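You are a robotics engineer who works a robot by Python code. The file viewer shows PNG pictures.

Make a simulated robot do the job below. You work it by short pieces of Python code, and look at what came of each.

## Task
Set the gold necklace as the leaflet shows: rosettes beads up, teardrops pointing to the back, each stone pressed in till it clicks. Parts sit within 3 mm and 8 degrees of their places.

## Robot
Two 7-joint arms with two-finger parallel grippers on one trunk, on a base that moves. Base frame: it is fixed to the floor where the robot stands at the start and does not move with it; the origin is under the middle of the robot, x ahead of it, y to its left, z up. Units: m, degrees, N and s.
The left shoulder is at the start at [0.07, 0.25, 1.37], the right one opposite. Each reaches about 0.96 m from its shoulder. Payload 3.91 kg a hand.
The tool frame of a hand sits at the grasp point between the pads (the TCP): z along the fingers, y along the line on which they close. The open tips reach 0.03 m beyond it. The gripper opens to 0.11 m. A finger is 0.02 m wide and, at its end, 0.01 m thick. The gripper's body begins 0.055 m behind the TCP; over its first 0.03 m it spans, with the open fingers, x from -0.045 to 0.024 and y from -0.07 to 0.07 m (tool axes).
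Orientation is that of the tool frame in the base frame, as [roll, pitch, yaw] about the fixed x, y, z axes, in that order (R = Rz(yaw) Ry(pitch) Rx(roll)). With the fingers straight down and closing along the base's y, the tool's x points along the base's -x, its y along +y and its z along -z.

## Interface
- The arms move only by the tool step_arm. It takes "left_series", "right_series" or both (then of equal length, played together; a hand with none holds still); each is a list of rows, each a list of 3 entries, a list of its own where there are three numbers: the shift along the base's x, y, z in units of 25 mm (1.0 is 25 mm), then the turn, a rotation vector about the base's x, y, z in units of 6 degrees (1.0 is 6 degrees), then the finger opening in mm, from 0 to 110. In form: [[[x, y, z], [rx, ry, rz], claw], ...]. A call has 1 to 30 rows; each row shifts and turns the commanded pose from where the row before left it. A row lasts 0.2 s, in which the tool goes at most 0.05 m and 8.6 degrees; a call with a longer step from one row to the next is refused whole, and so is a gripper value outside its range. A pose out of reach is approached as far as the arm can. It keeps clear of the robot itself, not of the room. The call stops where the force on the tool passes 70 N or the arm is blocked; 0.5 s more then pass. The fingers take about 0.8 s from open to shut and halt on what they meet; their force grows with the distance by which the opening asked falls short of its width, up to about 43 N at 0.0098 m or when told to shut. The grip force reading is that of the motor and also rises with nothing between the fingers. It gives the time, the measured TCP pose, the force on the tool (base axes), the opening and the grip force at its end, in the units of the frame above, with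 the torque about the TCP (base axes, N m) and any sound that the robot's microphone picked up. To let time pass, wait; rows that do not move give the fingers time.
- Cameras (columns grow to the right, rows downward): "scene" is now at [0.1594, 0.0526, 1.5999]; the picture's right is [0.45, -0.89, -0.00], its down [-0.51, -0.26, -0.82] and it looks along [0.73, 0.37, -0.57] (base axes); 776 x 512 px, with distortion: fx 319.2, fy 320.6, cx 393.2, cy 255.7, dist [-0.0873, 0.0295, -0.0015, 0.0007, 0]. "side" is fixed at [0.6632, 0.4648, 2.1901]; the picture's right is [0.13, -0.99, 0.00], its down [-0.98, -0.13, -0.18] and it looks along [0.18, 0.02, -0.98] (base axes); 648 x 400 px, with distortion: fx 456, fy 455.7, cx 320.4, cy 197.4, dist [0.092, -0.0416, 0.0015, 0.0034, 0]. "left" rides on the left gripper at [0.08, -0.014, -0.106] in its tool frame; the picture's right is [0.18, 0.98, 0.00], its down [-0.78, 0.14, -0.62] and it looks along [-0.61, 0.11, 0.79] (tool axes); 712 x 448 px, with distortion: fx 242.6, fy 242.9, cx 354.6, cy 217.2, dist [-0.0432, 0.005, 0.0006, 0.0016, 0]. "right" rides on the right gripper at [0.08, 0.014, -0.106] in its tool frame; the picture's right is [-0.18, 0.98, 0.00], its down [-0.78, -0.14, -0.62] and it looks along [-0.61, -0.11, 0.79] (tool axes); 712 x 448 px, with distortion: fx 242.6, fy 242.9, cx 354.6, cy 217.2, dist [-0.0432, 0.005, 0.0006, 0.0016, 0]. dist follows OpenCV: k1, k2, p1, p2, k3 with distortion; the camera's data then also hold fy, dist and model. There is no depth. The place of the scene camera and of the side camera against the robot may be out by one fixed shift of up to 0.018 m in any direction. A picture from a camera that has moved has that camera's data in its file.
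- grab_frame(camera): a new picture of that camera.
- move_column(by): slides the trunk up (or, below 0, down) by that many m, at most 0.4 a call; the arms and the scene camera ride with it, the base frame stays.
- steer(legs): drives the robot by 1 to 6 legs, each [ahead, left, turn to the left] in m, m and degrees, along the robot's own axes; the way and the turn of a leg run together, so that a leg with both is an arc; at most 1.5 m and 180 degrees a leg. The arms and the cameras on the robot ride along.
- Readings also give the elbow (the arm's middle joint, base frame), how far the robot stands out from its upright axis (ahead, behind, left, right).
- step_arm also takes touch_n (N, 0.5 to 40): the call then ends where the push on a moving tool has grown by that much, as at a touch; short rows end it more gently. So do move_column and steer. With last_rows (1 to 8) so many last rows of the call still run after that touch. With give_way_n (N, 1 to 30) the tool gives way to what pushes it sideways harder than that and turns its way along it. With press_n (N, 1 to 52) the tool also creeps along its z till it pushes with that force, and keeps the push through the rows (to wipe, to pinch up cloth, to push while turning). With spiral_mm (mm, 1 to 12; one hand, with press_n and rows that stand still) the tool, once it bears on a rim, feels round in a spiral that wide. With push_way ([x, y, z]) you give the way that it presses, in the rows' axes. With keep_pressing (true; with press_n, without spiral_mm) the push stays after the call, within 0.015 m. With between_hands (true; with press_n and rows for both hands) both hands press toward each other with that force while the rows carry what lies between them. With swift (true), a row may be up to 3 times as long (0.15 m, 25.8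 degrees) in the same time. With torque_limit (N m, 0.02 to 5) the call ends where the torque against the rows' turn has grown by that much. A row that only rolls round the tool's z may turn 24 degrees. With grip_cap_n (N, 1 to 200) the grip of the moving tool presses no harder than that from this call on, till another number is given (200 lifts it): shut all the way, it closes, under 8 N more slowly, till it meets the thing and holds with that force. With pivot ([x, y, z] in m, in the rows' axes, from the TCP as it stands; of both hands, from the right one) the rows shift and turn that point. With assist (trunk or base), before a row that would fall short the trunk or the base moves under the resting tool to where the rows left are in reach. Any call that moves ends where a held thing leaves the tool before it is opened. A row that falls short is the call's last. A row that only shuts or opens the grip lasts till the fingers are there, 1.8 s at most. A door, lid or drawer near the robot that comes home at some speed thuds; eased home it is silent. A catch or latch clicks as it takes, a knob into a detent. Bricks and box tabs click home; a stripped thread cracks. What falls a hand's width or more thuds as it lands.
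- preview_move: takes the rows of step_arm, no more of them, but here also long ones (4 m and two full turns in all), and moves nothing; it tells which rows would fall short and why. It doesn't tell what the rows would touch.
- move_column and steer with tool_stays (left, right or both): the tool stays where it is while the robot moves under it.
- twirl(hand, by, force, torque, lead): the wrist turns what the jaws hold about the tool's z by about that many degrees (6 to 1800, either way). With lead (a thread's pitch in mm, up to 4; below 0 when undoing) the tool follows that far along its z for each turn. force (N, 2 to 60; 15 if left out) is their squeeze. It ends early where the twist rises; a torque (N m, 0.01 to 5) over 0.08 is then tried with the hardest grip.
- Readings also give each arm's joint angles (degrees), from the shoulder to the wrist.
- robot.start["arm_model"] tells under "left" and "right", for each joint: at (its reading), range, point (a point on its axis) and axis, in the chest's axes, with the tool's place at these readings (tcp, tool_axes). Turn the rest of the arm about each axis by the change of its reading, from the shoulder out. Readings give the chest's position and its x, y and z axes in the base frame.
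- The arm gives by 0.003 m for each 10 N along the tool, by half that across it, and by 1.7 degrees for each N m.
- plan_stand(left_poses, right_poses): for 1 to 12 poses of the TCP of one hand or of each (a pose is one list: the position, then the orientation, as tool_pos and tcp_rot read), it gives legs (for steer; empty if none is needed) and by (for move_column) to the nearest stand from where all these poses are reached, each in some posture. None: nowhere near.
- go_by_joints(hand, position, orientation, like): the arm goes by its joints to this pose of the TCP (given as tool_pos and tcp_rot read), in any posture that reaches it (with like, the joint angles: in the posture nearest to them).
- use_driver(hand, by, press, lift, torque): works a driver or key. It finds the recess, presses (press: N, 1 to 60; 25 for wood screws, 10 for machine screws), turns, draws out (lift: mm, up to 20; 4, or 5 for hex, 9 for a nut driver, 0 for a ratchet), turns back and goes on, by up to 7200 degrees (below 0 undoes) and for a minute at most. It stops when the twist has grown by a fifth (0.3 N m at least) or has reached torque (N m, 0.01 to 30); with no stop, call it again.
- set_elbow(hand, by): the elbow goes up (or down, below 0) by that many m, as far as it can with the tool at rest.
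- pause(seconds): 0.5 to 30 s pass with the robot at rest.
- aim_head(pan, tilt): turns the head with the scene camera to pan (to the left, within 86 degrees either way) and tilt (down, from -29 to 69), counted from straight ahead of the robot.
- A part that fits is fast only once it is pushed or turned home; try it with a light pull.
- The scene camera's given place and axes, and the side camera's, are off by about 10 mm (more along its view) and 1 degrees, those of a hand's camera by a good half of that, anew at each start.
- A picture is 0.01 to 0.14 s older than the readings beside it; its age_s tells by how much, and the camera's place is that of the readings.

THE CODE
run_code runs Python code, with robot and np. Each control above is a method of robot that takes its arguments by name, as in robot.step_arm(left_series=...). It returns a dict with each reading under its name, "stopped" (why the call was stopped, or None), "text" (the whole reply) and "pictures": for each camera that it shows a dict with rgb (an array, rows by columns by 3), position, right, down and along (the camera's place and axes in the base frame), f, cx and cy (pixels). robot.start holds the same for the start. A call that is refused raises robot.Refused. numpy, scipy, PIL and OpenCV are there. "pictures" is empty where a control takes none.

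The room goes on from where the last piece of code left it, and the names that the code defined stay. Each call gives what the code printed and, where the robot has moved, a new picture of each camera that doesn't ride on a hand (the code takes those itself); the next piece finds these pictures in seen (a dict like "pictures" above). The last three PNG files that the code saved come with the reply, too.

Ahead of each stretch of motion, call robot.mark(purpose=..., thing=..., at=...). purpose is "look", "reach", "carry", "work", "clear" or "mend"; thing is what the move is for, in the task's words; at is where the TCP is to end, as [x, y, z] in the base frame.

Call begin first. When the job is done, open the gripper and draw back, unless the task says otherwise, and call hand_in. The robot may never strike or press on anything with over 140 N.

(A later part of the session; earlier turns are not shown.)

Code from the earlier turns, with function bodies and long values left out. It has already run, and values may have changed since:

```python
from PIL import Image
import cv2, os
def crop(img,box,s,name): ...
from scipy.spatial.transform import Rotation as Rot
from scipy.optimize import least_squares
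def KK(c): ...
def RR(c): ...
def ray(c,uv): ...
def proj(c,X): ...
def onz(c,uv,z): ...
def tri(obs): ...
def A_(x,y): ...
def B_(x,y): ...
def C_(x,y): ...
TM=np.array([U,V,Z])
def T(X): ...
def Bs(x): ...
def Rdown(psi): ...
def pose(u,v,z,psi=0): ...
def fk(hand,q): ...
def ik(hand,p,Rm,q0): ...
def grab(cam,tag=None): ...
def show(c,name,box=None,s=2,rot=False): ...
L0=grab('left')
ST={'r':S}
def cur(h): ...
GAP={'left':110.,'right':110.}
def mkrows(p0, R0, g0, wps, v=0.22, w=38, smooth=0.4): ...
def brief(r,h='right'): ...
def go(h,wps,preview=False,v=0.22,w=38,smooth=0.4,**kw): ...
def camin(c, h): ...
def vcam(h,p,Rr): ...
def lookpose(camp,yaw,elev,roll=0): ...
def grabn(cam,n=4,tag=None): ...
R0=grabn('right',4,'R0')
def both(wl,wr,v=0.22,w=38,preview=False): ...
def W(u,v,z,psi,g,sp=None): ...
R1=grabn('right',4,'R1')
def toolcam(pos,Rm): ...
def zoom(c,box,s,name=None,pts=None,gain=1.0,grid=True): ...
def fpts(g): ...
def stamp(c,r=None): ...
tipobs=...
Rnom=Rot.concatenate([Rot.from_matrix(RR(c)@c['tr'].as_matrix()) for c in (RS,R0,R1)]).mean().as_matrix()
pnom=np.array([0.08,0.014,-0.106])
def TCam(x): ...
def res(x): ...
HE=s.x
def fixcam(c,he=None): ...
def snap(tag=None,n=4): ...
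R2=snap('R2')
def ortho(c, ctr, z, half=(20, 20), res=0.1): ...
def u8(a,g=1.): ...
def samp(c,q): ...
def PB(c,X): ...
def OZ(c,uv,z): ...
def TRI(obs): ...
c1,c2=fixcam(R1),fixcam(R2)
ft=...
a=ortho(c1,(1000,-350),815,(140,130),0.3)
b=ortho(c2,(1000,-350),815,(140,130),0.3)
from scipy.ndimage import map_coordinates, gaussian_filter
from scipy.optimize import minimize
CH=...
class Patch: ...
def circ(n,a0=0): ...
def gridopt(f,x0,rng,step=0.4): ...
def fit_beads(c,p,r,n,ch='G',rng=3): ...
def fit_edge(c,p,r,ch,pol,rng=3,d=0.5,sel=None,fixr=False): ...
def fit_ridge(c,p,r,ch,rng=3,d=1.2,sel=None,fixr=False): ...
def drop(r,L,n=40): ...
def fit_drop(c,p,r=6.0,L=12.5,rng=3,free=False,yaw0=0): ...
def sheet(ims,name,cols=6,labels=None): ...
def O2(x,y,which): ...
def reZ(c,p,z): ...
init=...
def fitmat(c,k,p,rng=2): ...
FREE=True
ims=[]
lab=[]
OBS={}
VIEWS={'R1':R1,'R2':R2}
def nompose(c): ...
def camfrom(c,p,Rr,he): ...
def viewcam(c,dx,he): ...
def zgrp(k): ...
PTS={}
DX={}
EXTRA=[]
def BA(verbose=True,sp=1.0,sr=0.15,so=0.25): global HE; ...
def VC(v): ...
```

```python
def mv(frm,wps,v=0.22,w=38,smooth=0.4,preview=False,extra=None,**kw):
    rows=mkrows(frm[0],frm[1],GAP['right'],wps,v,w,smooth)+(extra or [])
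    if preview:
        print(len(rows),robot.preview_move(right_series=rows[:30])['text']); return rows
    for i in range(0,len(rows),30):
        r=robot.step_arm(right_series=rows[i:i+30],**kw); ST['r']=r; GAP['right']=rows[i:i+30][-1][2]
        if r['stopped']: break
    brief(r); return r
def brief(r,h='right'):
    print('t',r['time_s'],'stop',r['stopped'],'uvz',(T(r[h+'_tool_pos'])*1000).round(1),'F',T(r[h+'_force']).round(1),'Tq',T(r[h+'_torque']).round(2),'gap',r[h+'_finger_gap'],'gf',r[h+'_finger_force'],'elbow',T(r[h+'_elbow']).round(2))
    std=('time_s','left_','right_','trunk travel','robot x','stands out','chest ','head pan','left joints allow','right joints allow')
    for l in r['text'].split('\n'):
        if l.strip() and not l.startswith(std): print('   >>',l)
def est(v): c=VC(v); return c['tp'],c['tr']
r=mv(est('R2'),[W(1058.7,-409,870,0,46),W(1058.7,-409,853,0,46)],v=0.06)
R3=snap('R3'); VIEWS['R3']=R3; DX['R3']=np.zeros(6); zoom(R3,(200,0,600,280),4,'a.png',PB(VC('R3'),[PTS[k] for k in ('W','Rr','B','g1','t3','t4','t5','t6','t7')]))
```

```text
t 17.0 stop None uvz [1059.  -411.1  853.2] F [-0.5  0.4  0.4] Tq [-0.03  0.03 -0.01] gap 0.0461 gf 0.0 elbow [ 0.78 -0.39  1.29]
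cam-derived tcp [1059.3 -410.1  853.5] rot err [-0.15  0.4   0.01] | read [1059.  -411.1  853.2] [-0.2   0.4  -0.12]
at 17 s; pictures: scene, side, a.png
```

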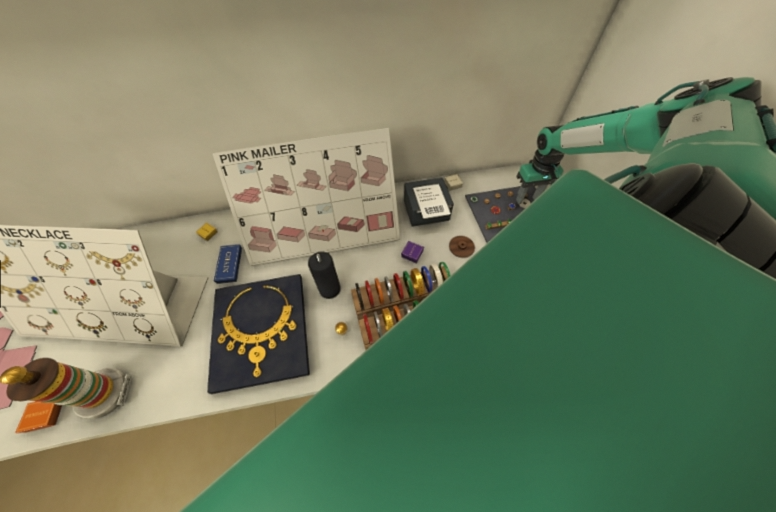

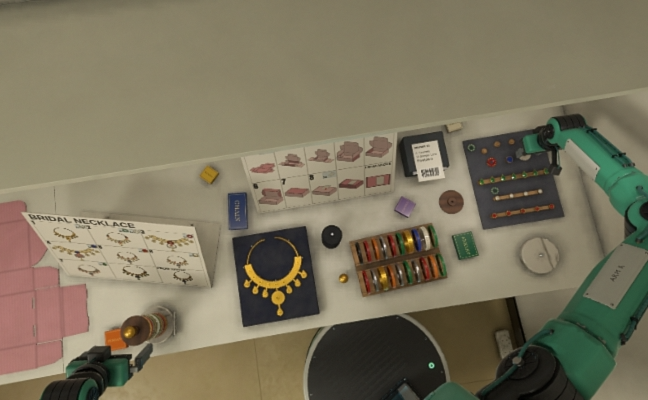

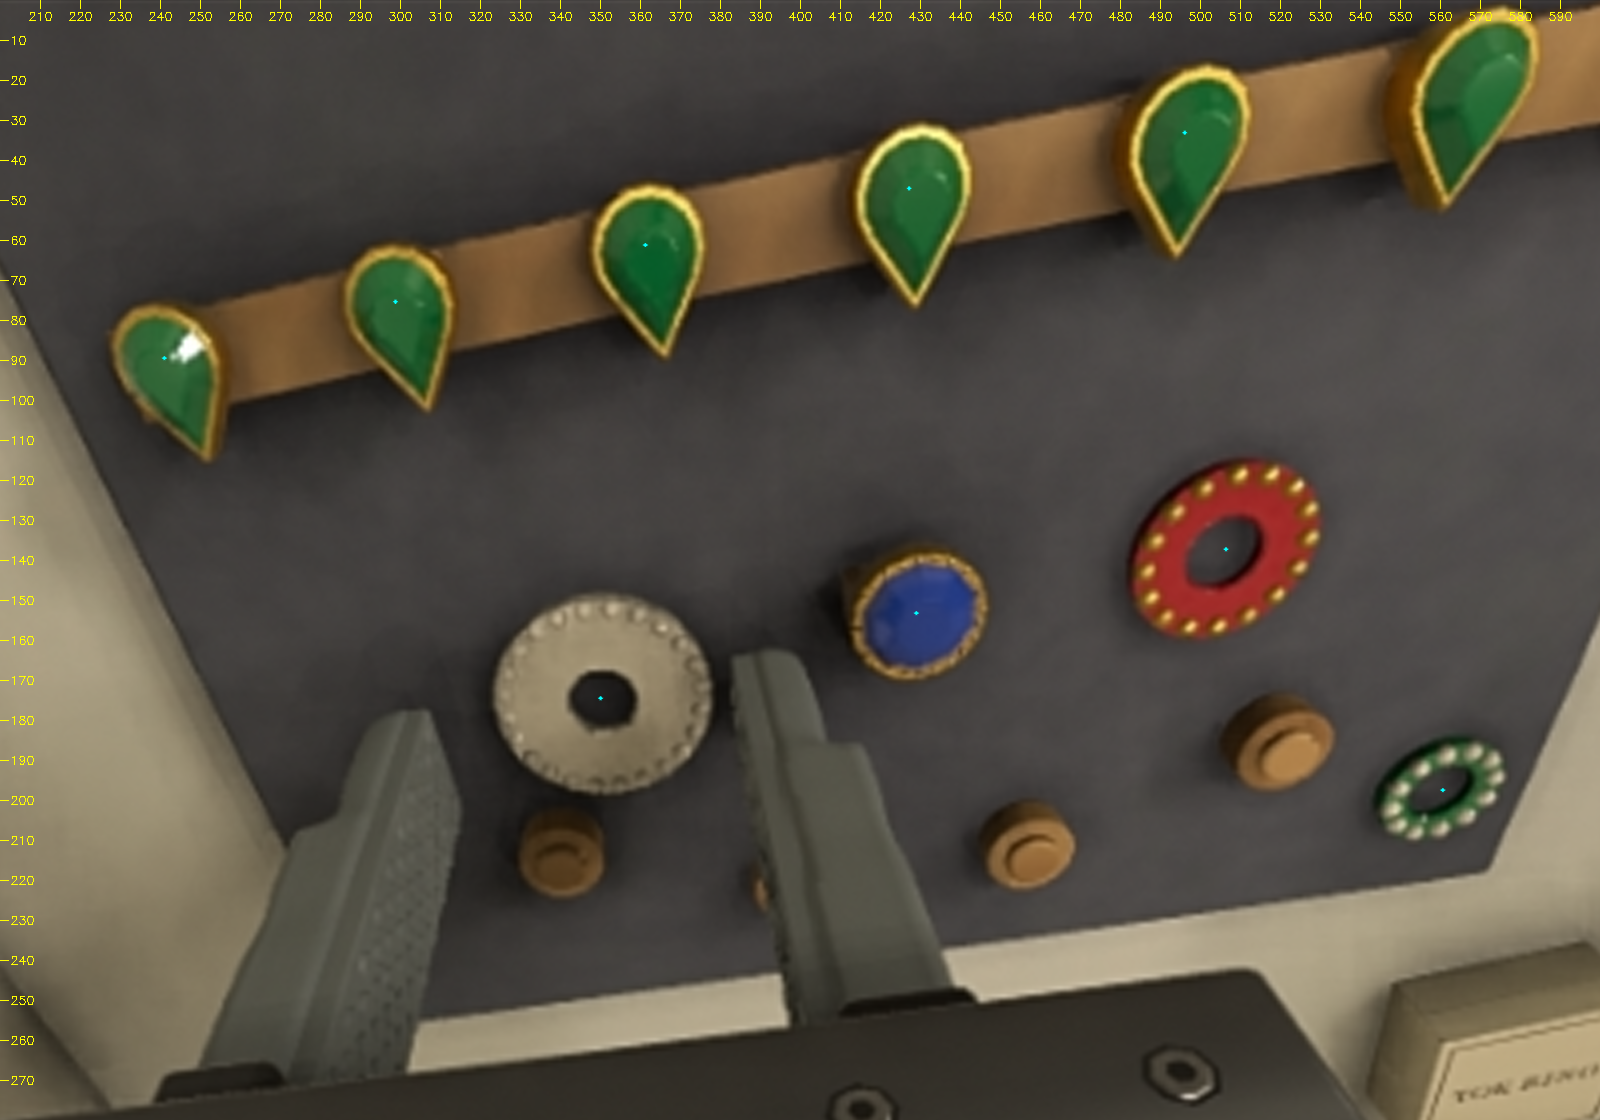

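```python
FREE=False
def addobs(v,keys,fit=None,rng=2,smin=15,name='a.png'):
    c=VC(v); ims=[];lab=[]
    for k in keys:
        o=(fit or fitmat)(c,k,PTS[k],rng); ims.append(o['im']); lab.append('%s %.0f'%(k,o['s']))
        print(k,(o['p']-PTS[k])[:2].round(2),np.round(o['r'],2),round(o['s']),round(o.get('yaw',0),1),end=' | ')
        if o['s']>smin: OBS[(v,k)]=PB(c,o['p'])[0]
    print(); sheet(ims,name,6,lab)
fit_drop.__defaults__=(6.3,12.1,3,False,0)
addobs('R3',['W','Rr','B','g1','t3','t4','t5','t6','t7'])
zoom(R3,(290,150,410,220),12,'b.png',None,2.0)
```

```text
W [0.91 0.29] 18.91 56 0 | Rr [0.94 0.8 ] 12.57 150 0 | B [1.01 0.46] 9.4 66 0 | g1 [1.   0.97] 9.22 150 0 | t3 [0.76 0.74] 6.3 100 0.5 | t4 [0.74 0.54] 6.3 105 0.2 | t5 [0.76 0.31] 6.3 100 0.1 | t6 [0.88 0.19] 6.3 79 0.5 | t7 [0.78 0.08] 6.3 61 -0.6 |
at 17 s; pictures: a.png, b.png
```

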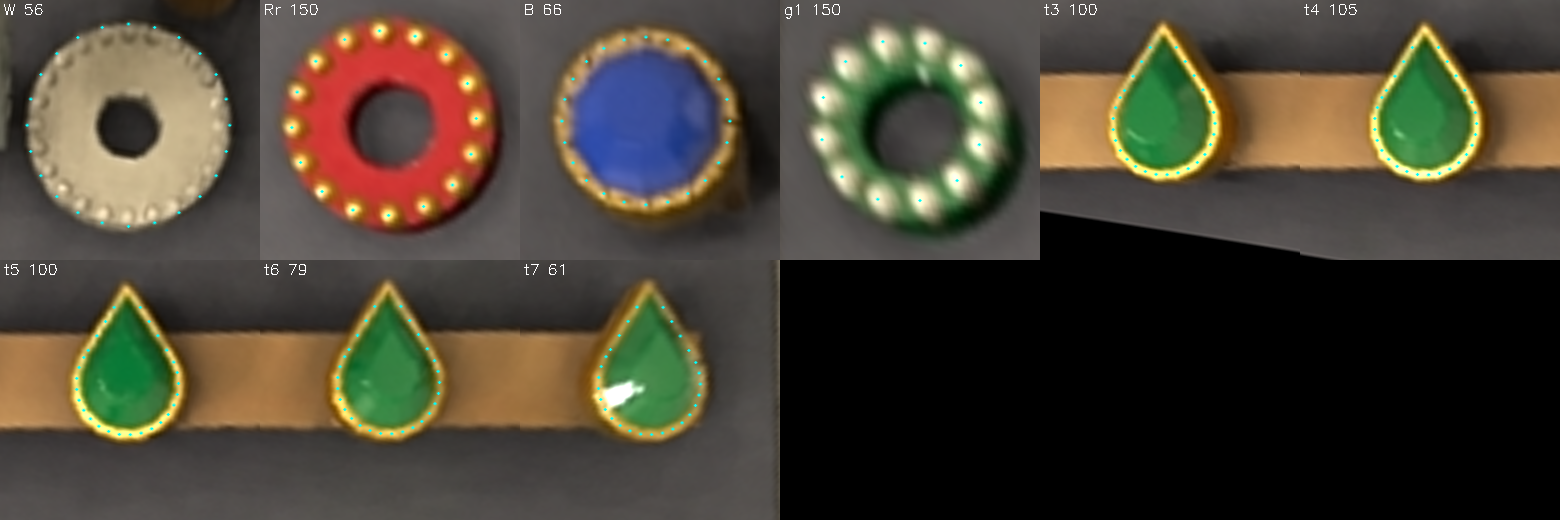

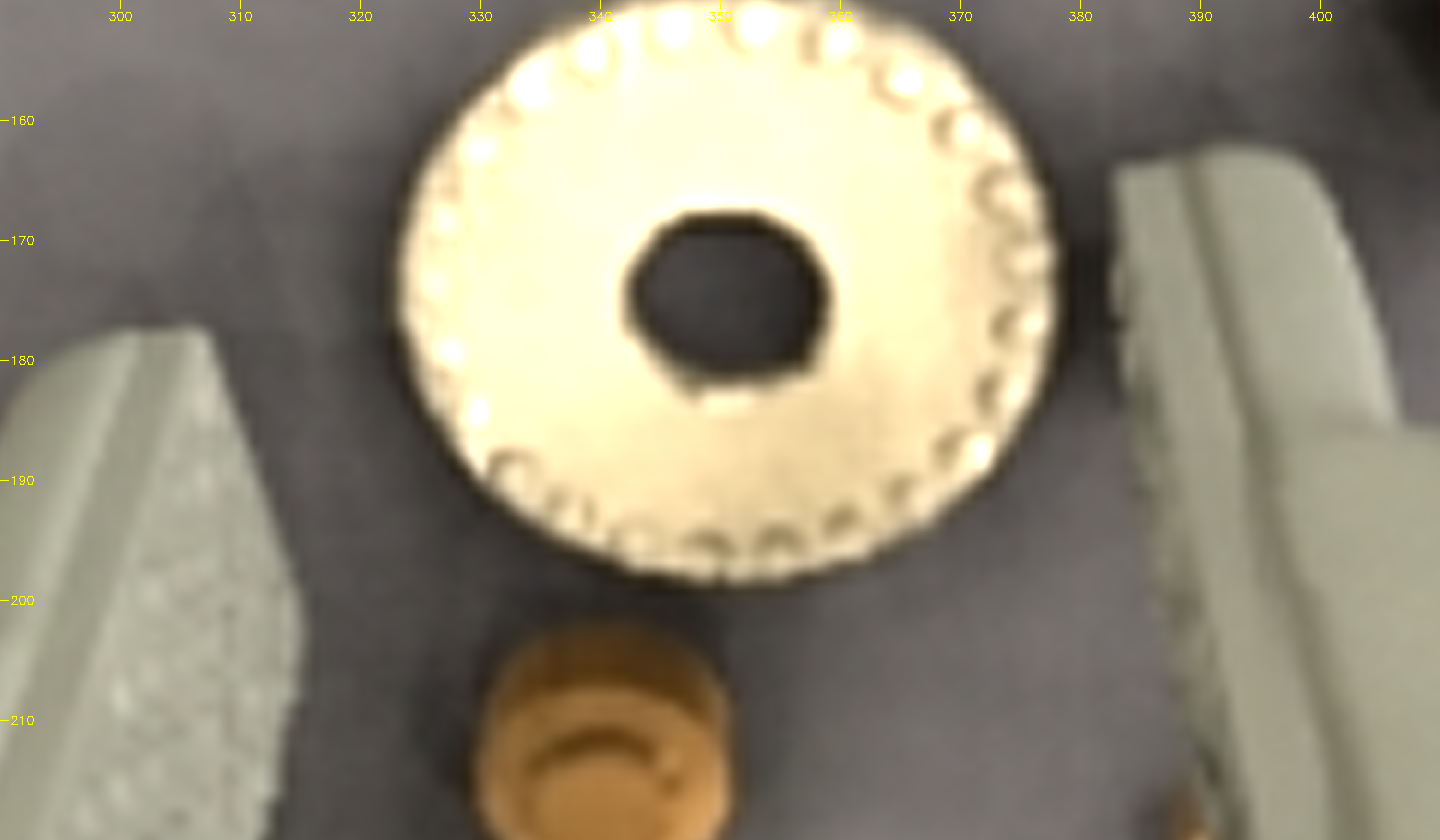

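```python
tipobs[2]=(.0461,[(307.2,177.2),(315.5,201.8),(382.7,163.7),None])
BA()
for k in ('W','Rr','B','g1','g2','t1','t7'): print(k,PTS[k].round(1))
def tipof(v):
    p,Rr=est(v); return T(p+Rr.apply([0,0,.03]))*1000, np.degrees((Rr*Rdown(0).inv()).as_rotvec()@TM.T)
print(tipof('R3'))
```

```text
HE [-2.37  4.42  0.63  0.3   0.44 -0.2   0.97 -0.47] +- [0.96 0.73 1.06 0.22 0.33 0.16 0.3  0.13]
R1 [ 0.33 -0.26  0.56 -0.03 -0.02  0.01] rms 0.05 n 18
R2 [ 0.09  0.5  -0.28 -0.02  0.01  0.  ] rms 0.03 n 11
R3 [-0.42 -0.24 -0.28 -0.02 -0.04 -0.02] rms 0.04 n 9
{'B': (819.7, 2.2), 'Rr': (810.1, 2.1), 'W': (808.7, 2.4), 'g': (810.1, 2.3), 'p': (819.7, 2.8), 'r': (819.7, 2.8), 't': (819.6, 1.9)}
W [1060.7 -409.3  808.7]
Rr [1051.9 -306.9  810.1]
B [1049.6 -357.9  819.7]
g1 [1107.1 -256.7  810.1]
g2 [ 963.4 -296.5  810.1]
t1 [ 993.7 -261.6  819.6]
t7 [ 994.9 -454.7  819.6]
(array([1058.5277, -410.9773,  823.0638]), array([-0.1938,  0.359 , -0.0692]))
at 17 s; pictures: none, as the robot has not moved
```

```python
def row(d,g=None,rv=(0,0,0)):
    return [list(map(float,Bs(np.array(d,float))/25)),list(map(float,Bs(np.array(rv,float))/6)),float(GAP['right'] if g is None else g)]
def run(rows,**kw):
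    r=robot.step_arm(right_series=rows,**kw); ST['r']=r; GAP['right']=rows[-1][2]; brief(r); return r
rows=[row((0.7,0.55,-3.3),rv=(0.05,-0.1,0))]*3+[row((0,0,-1.0))]*12
r=run(rows,touch_n=2.5)
r=robot.pause(seconds=0.5); ST['r']=r; brief(r)
R4=snap('R4'); VIEWS['R4']=R4; DX['R4']=DX['R3'].copy()
addobs('R4',['W','Rr','B','g1','t4','t5','t6','t7']); BA(); print(tipof('R4'),PTS['W']); zoom(R4,(270,130,430,240),9,'b.png',None,1.5)
```

```text
t 19.9 stop stopped in row 12 (right hand): the force on the tool changed by as much as was asked; the commanded pose now lies on the row's line, as far along as the tool got uvz [1062.5 -408.6  837.9] F [-1.3 -0.1  0.9] Tq [-0.07  0.04 -0.02] gap 0.0461 gf 0.1 elbow [ 0.78 -0.38  1.27]
   >> stopped in row 12 (right hand): the force on the tool changed by as much as was asked; the commanded pose now lies on the row's line, as far along as the tool got
t 20.4 stop None uvz [1062.5 -408.6  837.9] F [-0.6  0.6  1.4] Tq [-0.05  0.04 -0.06] gap 0.0461 gf 0.1 elbow [ 0.78 -0.38  1.27]
cam-derived tcp [1061.3 -407.9  837.3] rot err [0.07 0.2  0.35] | read [1062.5 -408.6  837.9] [-0.    0.2   0.18]
W [-0.5   0.35] 18.81 57 0 | Rr [-0.62  0.3 ] 12.51 159 0 | B [-0.59  0.33] 9.31 66 0 | g1 [-0.87  0.17] 9.17 154 0 | t4 [-0.51  0.37] 6.3 109 -0.0 | t5 [-0.46  0.32] 6.3 107 0.3 | t6 [-0.44  0.37] 6.3 79 0.1 | t7 [-0.42  0.39] 6.3 68 -0.3 | 
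HE [-2.33  4.35  0.65  0.32  0.46 -0.19  0.97 -0.47] +- [0.92 0.69 1.05 0.21 0.3  0.16 0.3  0.13]
R1 [ 0.35 -0.2   0.54 -0.03 -0.01  0.02] rms 0.05 n 18
R2 [ 0.08  0.68 -0.24 -0.02  0.03  0.02] rms 0.04 n 11
R3 [-0.44 -0.03 -0.21 -0.03 -0.02  0.  ] rms 0.03 n 9
R4 [ 0.01 -0.45 -0.09  0.02 -0.03 -0.04] rms 0.03 n 8
{'B': (819.9, 1.9), 'Rr': (810.4, 1.8), 'W': (808.9, 2.2), 'g': (810.3, 2.0), 'p': (819.9, 2.6), 'r': (819.9, 2.6), 't': (819.9, 1.7)}
(array([1061.8057, -408.6586,  807.5083]), array([0.0548, 0.1702, 0.2235])) [1060.5516 -409.0722  808.9402]
at 20 s; pictures: scene, side, a.png, b.png
```

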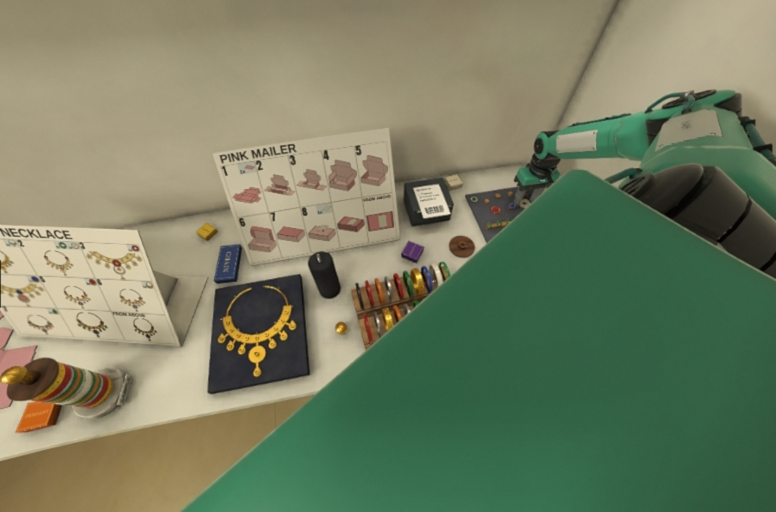

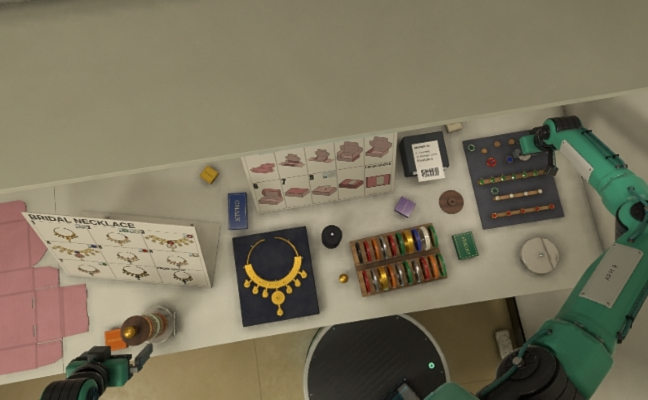

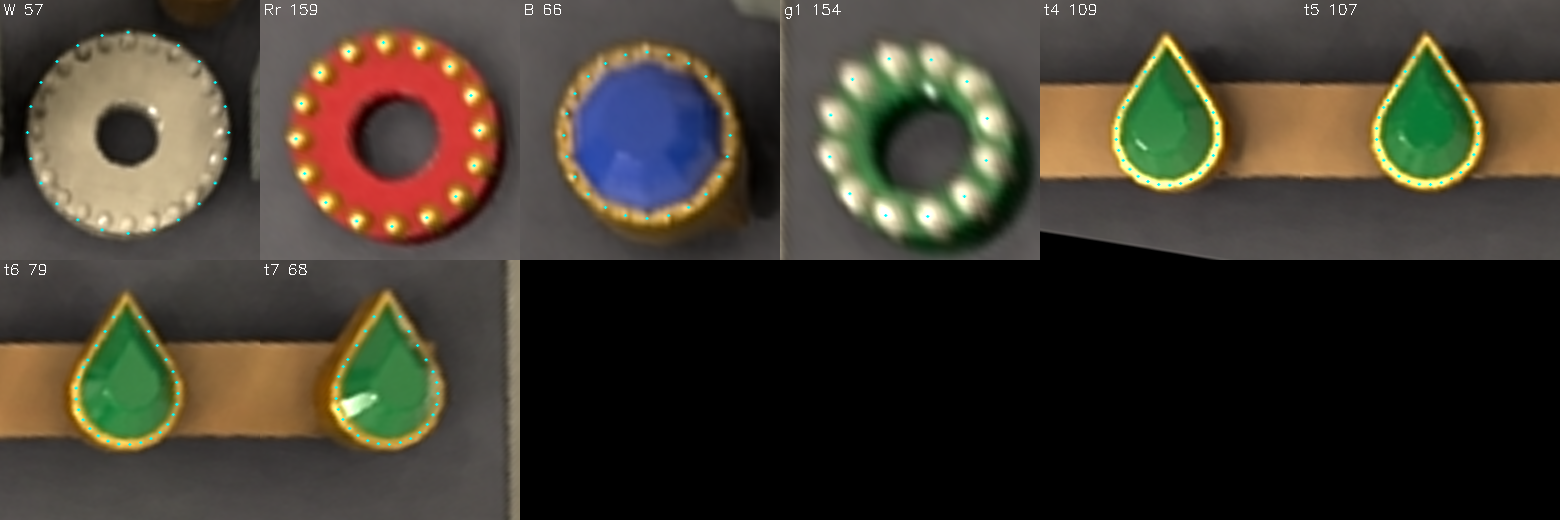

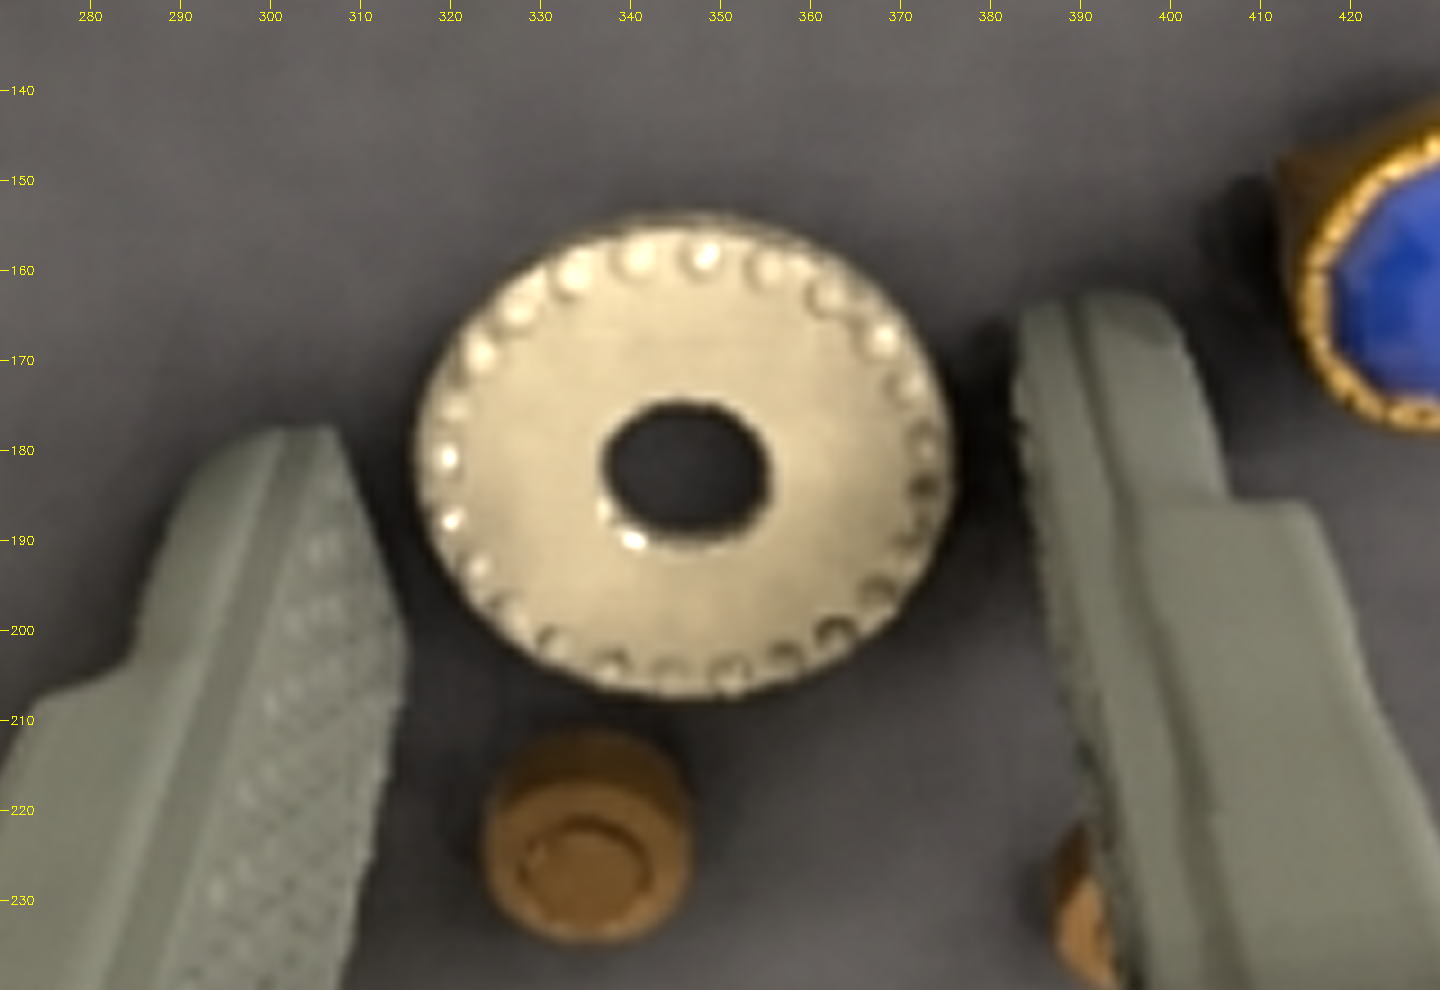

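```python
EXTRA.append(lambda D,dx,he:[(D['W'][2]-(T(nompose(R4)[0])[2]*1000+dx['R4'][2]-30)-1.5)/0.4])
r=run([row((-0.3,-0.2,0.7),42),row((0,0,0),28),row((0,0,0),28),row((0,0,0),28)],grip_cap_n=15)
R5=snap('R5'); VIEWS['R5']=R5; DX['R5']=DX['R4'].copy()
addobs('R5',['Rr','B','g1','t4','t5','t6','t7']); BA(False); print(tipof('R5'),PTS['W']); zoom(R5,(270,130,430,240),9,'b.png',None,1.5)
print(fitmat(VC('R5'),'W',PTS['W'])['p'])
```

```text
t 22.2 stop None uvz [1062.3 -409.3  838.7] F [ 0.2 -0.4  1.3] Tq [-0.02  0.03 -0.03] gap 0.0363 gf 12.1 elbow [ 0.78 -0.38  1.27]
cam-derived tcp [1061.3 -408.1  838.4] rot err [ 0.22 -0.03  0.24] | read [1062.3 -409.3  838.7] [0.2  0.1  0.28]
Rr [-0.1  -0.05] 12.52 162 0 | B [-0.03 -0.23] 9.38 67 0 | g1 [-0.02  0.14] 9.19 151 0 | t4 [-0.21 -0.23] 6.3 109 0.2 | t5 [-0.19 -0.37] 6.3 106 0.2 | t6 [-0.15 -0.49] 6.3 81 0.4 | t7 [-0.14 -0.57] 6.3 67 -0.1 | 
(array([1061.9172, -408.6933,  808.1917]), array([0.2199, 0.0054, 0.1919])) [1060.4405 -409.026   809.1507]
[1060.8859 -408.7457  809.1507]
at 22 s; pictures: scene, side, a.png, b.png
```

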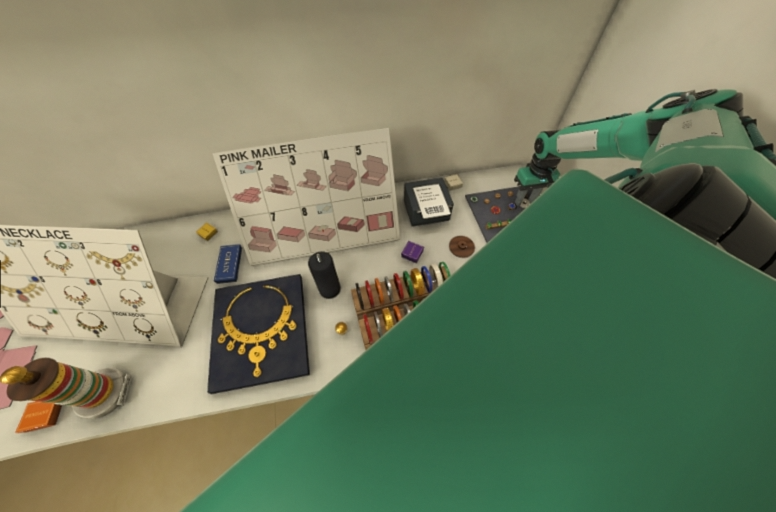

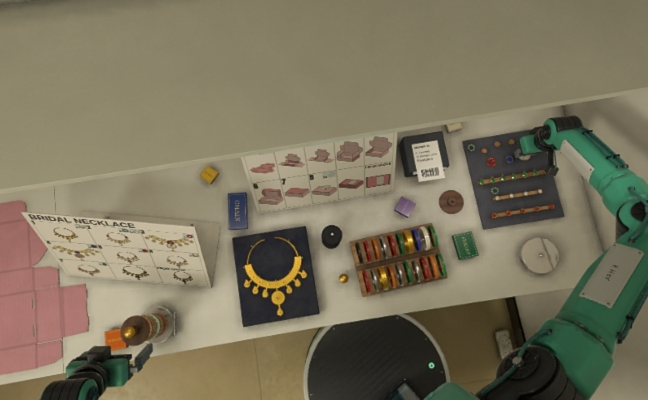

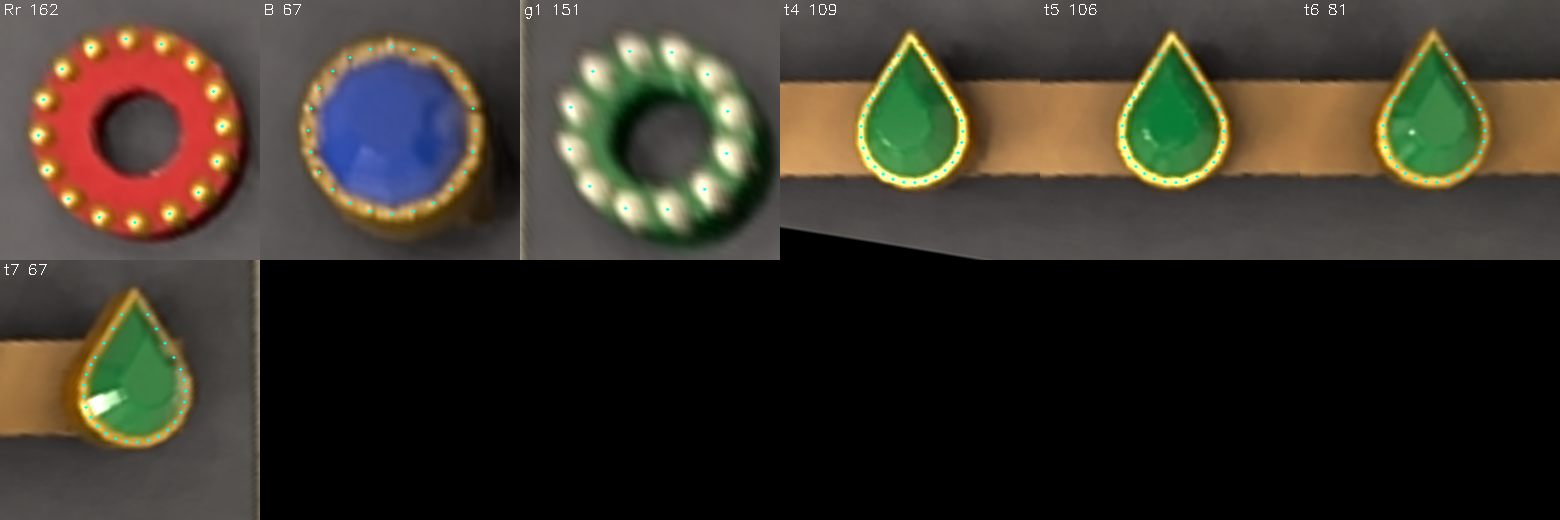

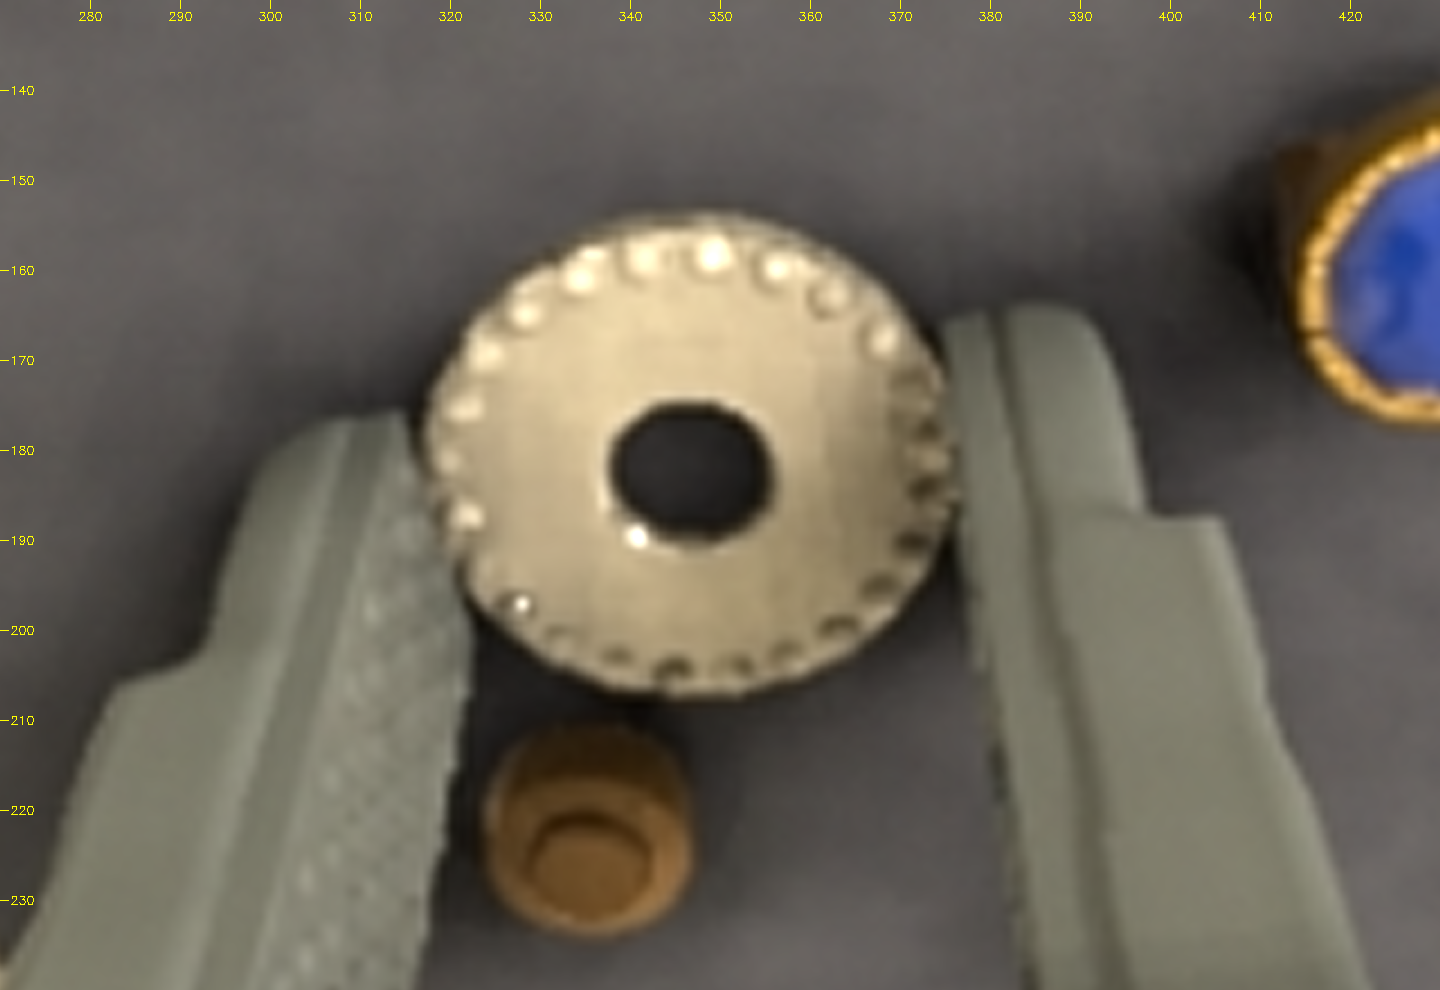

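```python
def unrot(x,y): return np.array([(1424-x)/2-.5,(896-y)/2-.5])
r0={'b1':(377,673),'b2':(366,711),'b3':(367,750),'b4':(382,784),'b5':(408,808),'b6':(446,819),'b7':(489,813),'b8':(530,793),'b9':(565,762),'d1':(320,724),'d2':(319,777),'d3':(334,825),'d5':(435,884),'d6':(494,876),'d7':(550,845),'M':(354,886)}
l0={'b1':(912,673),'b5':(969,797),'b6':(1003,816),'b7':(1039,824),'b8':(1069,819),'b9':(1094,802),'M':(946,846),'d5':(1003,863),'d6':(1049,874)}
c0=viewcam(R0,np.zeros(6),HE)
for k in l0: print(k,*TRI([(c0,unrot(*r0[k])),(L0,unrot(*l0[k]))]))
for k in r0: print(k,OZ(c0,unrot(*r0[k]),824)[0].round(1))
print('candle',OZ(c0,unrot(797,678),955))
wp=[W(1058,-405,895,0,28,0.12),W(880,-120,990,0,28),W(748,240,990,0,28),W(738,392,910,0,28,0.16)]
rows=mv(est('R5'),wp,v=0.24,preview=True)
```

```text
b1 [842.85 468.73 825.04] [-0.3  3.3  0.3 -2.7]
b5 [791.23 396.8  827.21] [-0.5  5.  -0.2 -4. ]
b6 [795.39 373.19 827.47] [-0.4  5.6 -0.4 -4.6]
b7 [806.68 351.89 828.14] [-0.2  5.5 -0.5 -4.6]
b8 [823.27 335.85 827.12] [-0.   5.4 -0.6 -4.6]
b9 [844.42 325.05 827.37] [ 0.2  5.4 -0.6 -4.7]
M [753.7  397.93 831.65] [-0.9  6.  -0.3 -4.7]
d5 [769.94 361.45 825.98] [-0.6  7.2 -0.7 -5.8]
d6 [784.14 334.39 824.93] [-0.2  7.1 -1.  -5.9]
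b1 [839.4 466.8 824. ]
b2 [818.3 456.5 824. ]
b3 [801.2 439.7 824. ]
b4 [790.5 418.3 824. ]
b5 [786.6 395.7 824. ]
b6 [790.4 371.8 824. ]
b7 [801.7 350.6 824. ]
b8 [818.5 334.  824. ]
b9 [839.5 323.  824. ]
d1 [801.4 478.7 824. ]
d2 [779.1 456.6 824. ]
d3 [764.2 429.9 824. ]
d5 [764.3 358.9 824. ]
d6 [778.7 331.4 824. ]
d7 [801.4 310.3 824. ]
M [747.3 399.2 824. ]
candle [[895.6699 213.6746 955.    ]]
26 every row is in reach
at 22 s; pictures: scene, side
```

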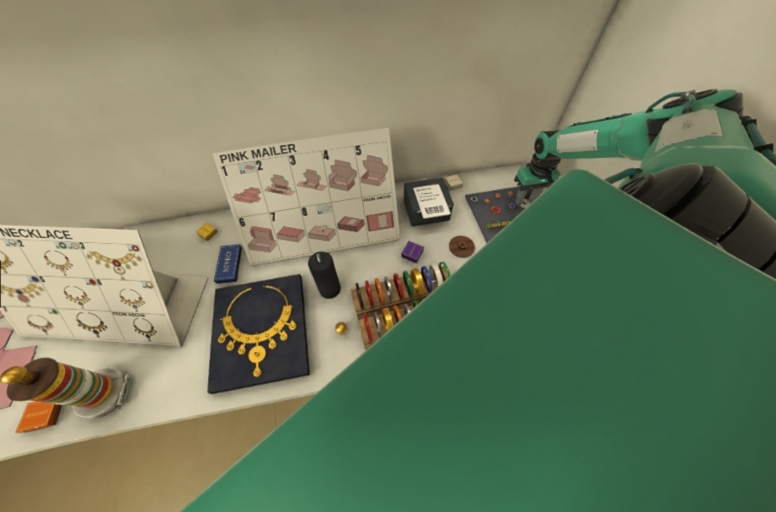

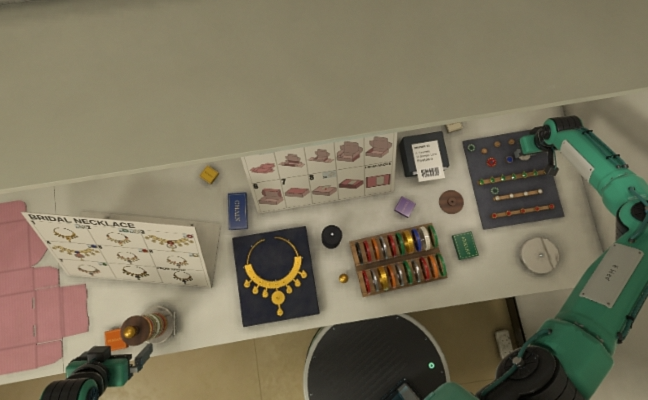

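```python
def intool(v,X):
    p,Rr=est(v); return Rr.inv().apply(Bs(np.array(X))/1000-p)*1000
HW=intool('R5',fitmat(VC('R5'),'W',PTS['W'])['p']); print(HW)
def still(n=2,g=None): return [row((0,0,0),g)]*n
wp=[W(1058,-405,895,0,28,0.12),W(880,-120,990,0,28),W(756,240,990,0,28),W(748,396,915,0,28,0.16)]
robot.mark(purpose="carry",thing="white rosette",at=list(Bs([.748,.396,.852])))
r=mv(est('R5'),wp,v=0.24,extra=still(2)); print(r['right_joint angles'])
N1=snap('N1'); zoom(N1,(150,20,560,290),3.8,'a.png')
```

```text
[ 1.0316 -0.0452 29.041 ]
t 28.7 stop None uvz [746.5 396.7 915.5] F [ 0.5 -0.5  0.1] Tq [ 0.    0.01 -0.03] gap 0.0363 gf 12.6 elbow [0.81 0.03 1.08]
[42.8, 9.9, -72.2, 91.7, 43.3, -96.1, 101.9]
cam-derived tcp [747.7 396.1 916.1] rot err [ 0.11 -0.06  0.25] | read [746.5 396.7 915.5] [ 0.1  -0.1   0.18]
at 29 s; pictures: scene, side, a.png
```

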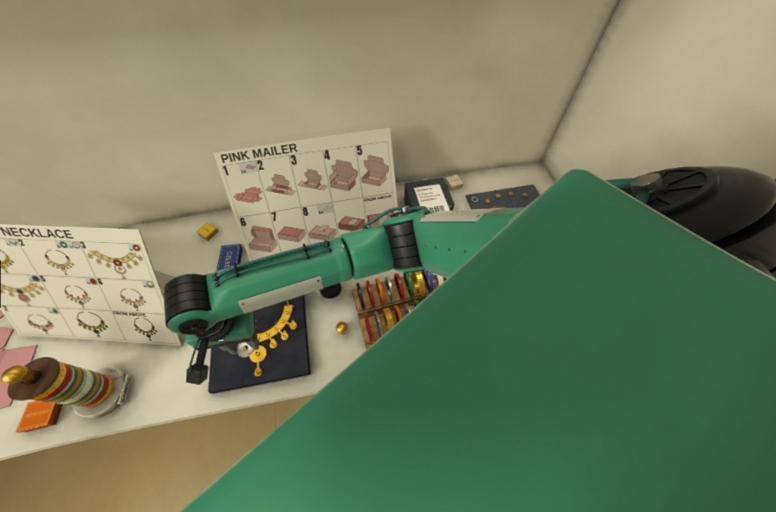

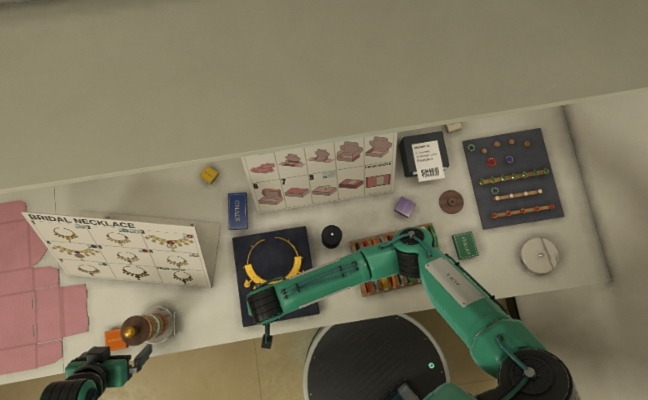

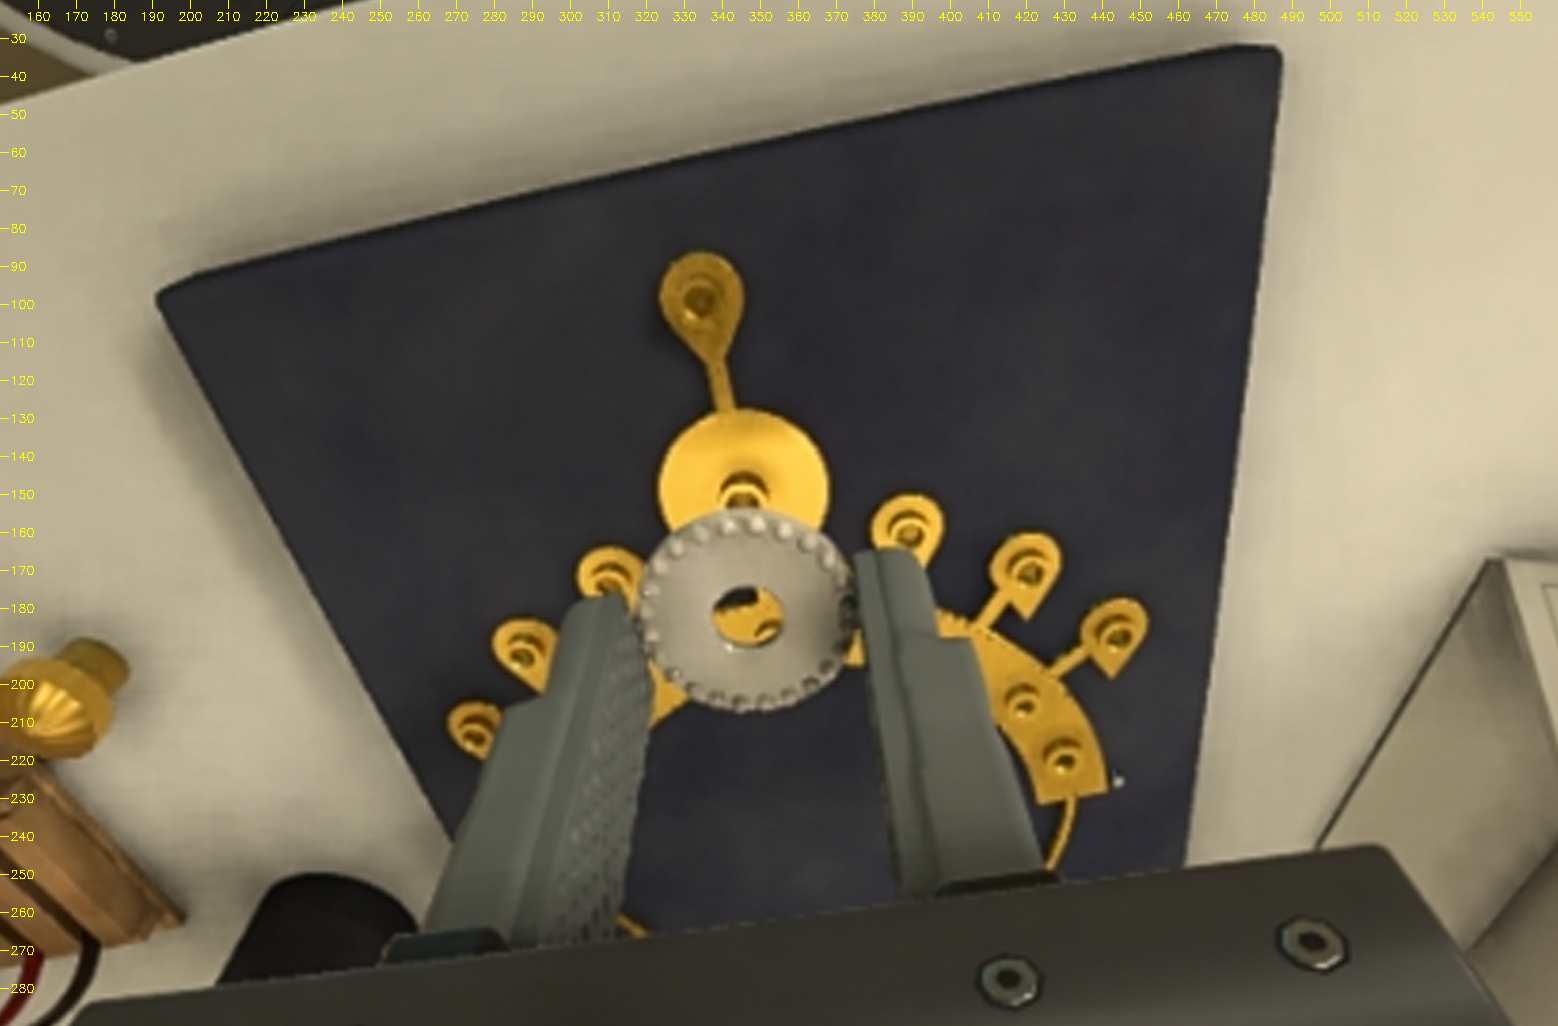

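```python
VIEWS['N1']=N1; DX['N1']=np.zeros(6); VIEWS['R0']=R0; DX['R0']=np.zeros(6)
for k,q in {'b1':(430.5,220.5),'b2':(419.5,205.5),'d1':(445,187.7),'d2':(421.5,170.5),'d3':(389.5,160.5),'M':(345.5,152),'d6':(287.5,193),'d7':(275,214)}.items(): print(k,*TRI([(VC('R0'),unrot(*r0[k])),(VC('N1'),q)]))
a=ortho(VC('R0'),(785,396),820,(100,105),0.15); b=ortho(VC('N1'),(785,396),820,(100,105),0.15)
Image.fromarray(u8(a)).save('a.png');Image.fromarray(u8(b)).save('b.png')
```

```text
b1 [839.46 464.79 827.09] [ 0.1  0.1 -0.2 -0.1]
b2 [818.4  454.19 827.01] [-0.1 -0.2  0.2  0.1]
d1 [801.87 477.74 826.22] [ 0.3  0.4 -0.6 -0.3]
d2 [779.73 456.   825.97] [ 0.3  0.6 -0.7 -0.4]
d3 [764.96 428.9  826.37] [ 0.1  0.4 -0.4 -0.3]
M [748.98 394.43 831.87] [-0.2 -0.8  0.8  0.5]
d6 [779.71 330.8  827.22] [ 0.1  0.6 -0.6 -0.3]
d7 [801.78 309.73 826.88] [ 0.   0.2 -0.1 -0.1]
at 29 s; pictures: a.png, b.png
```

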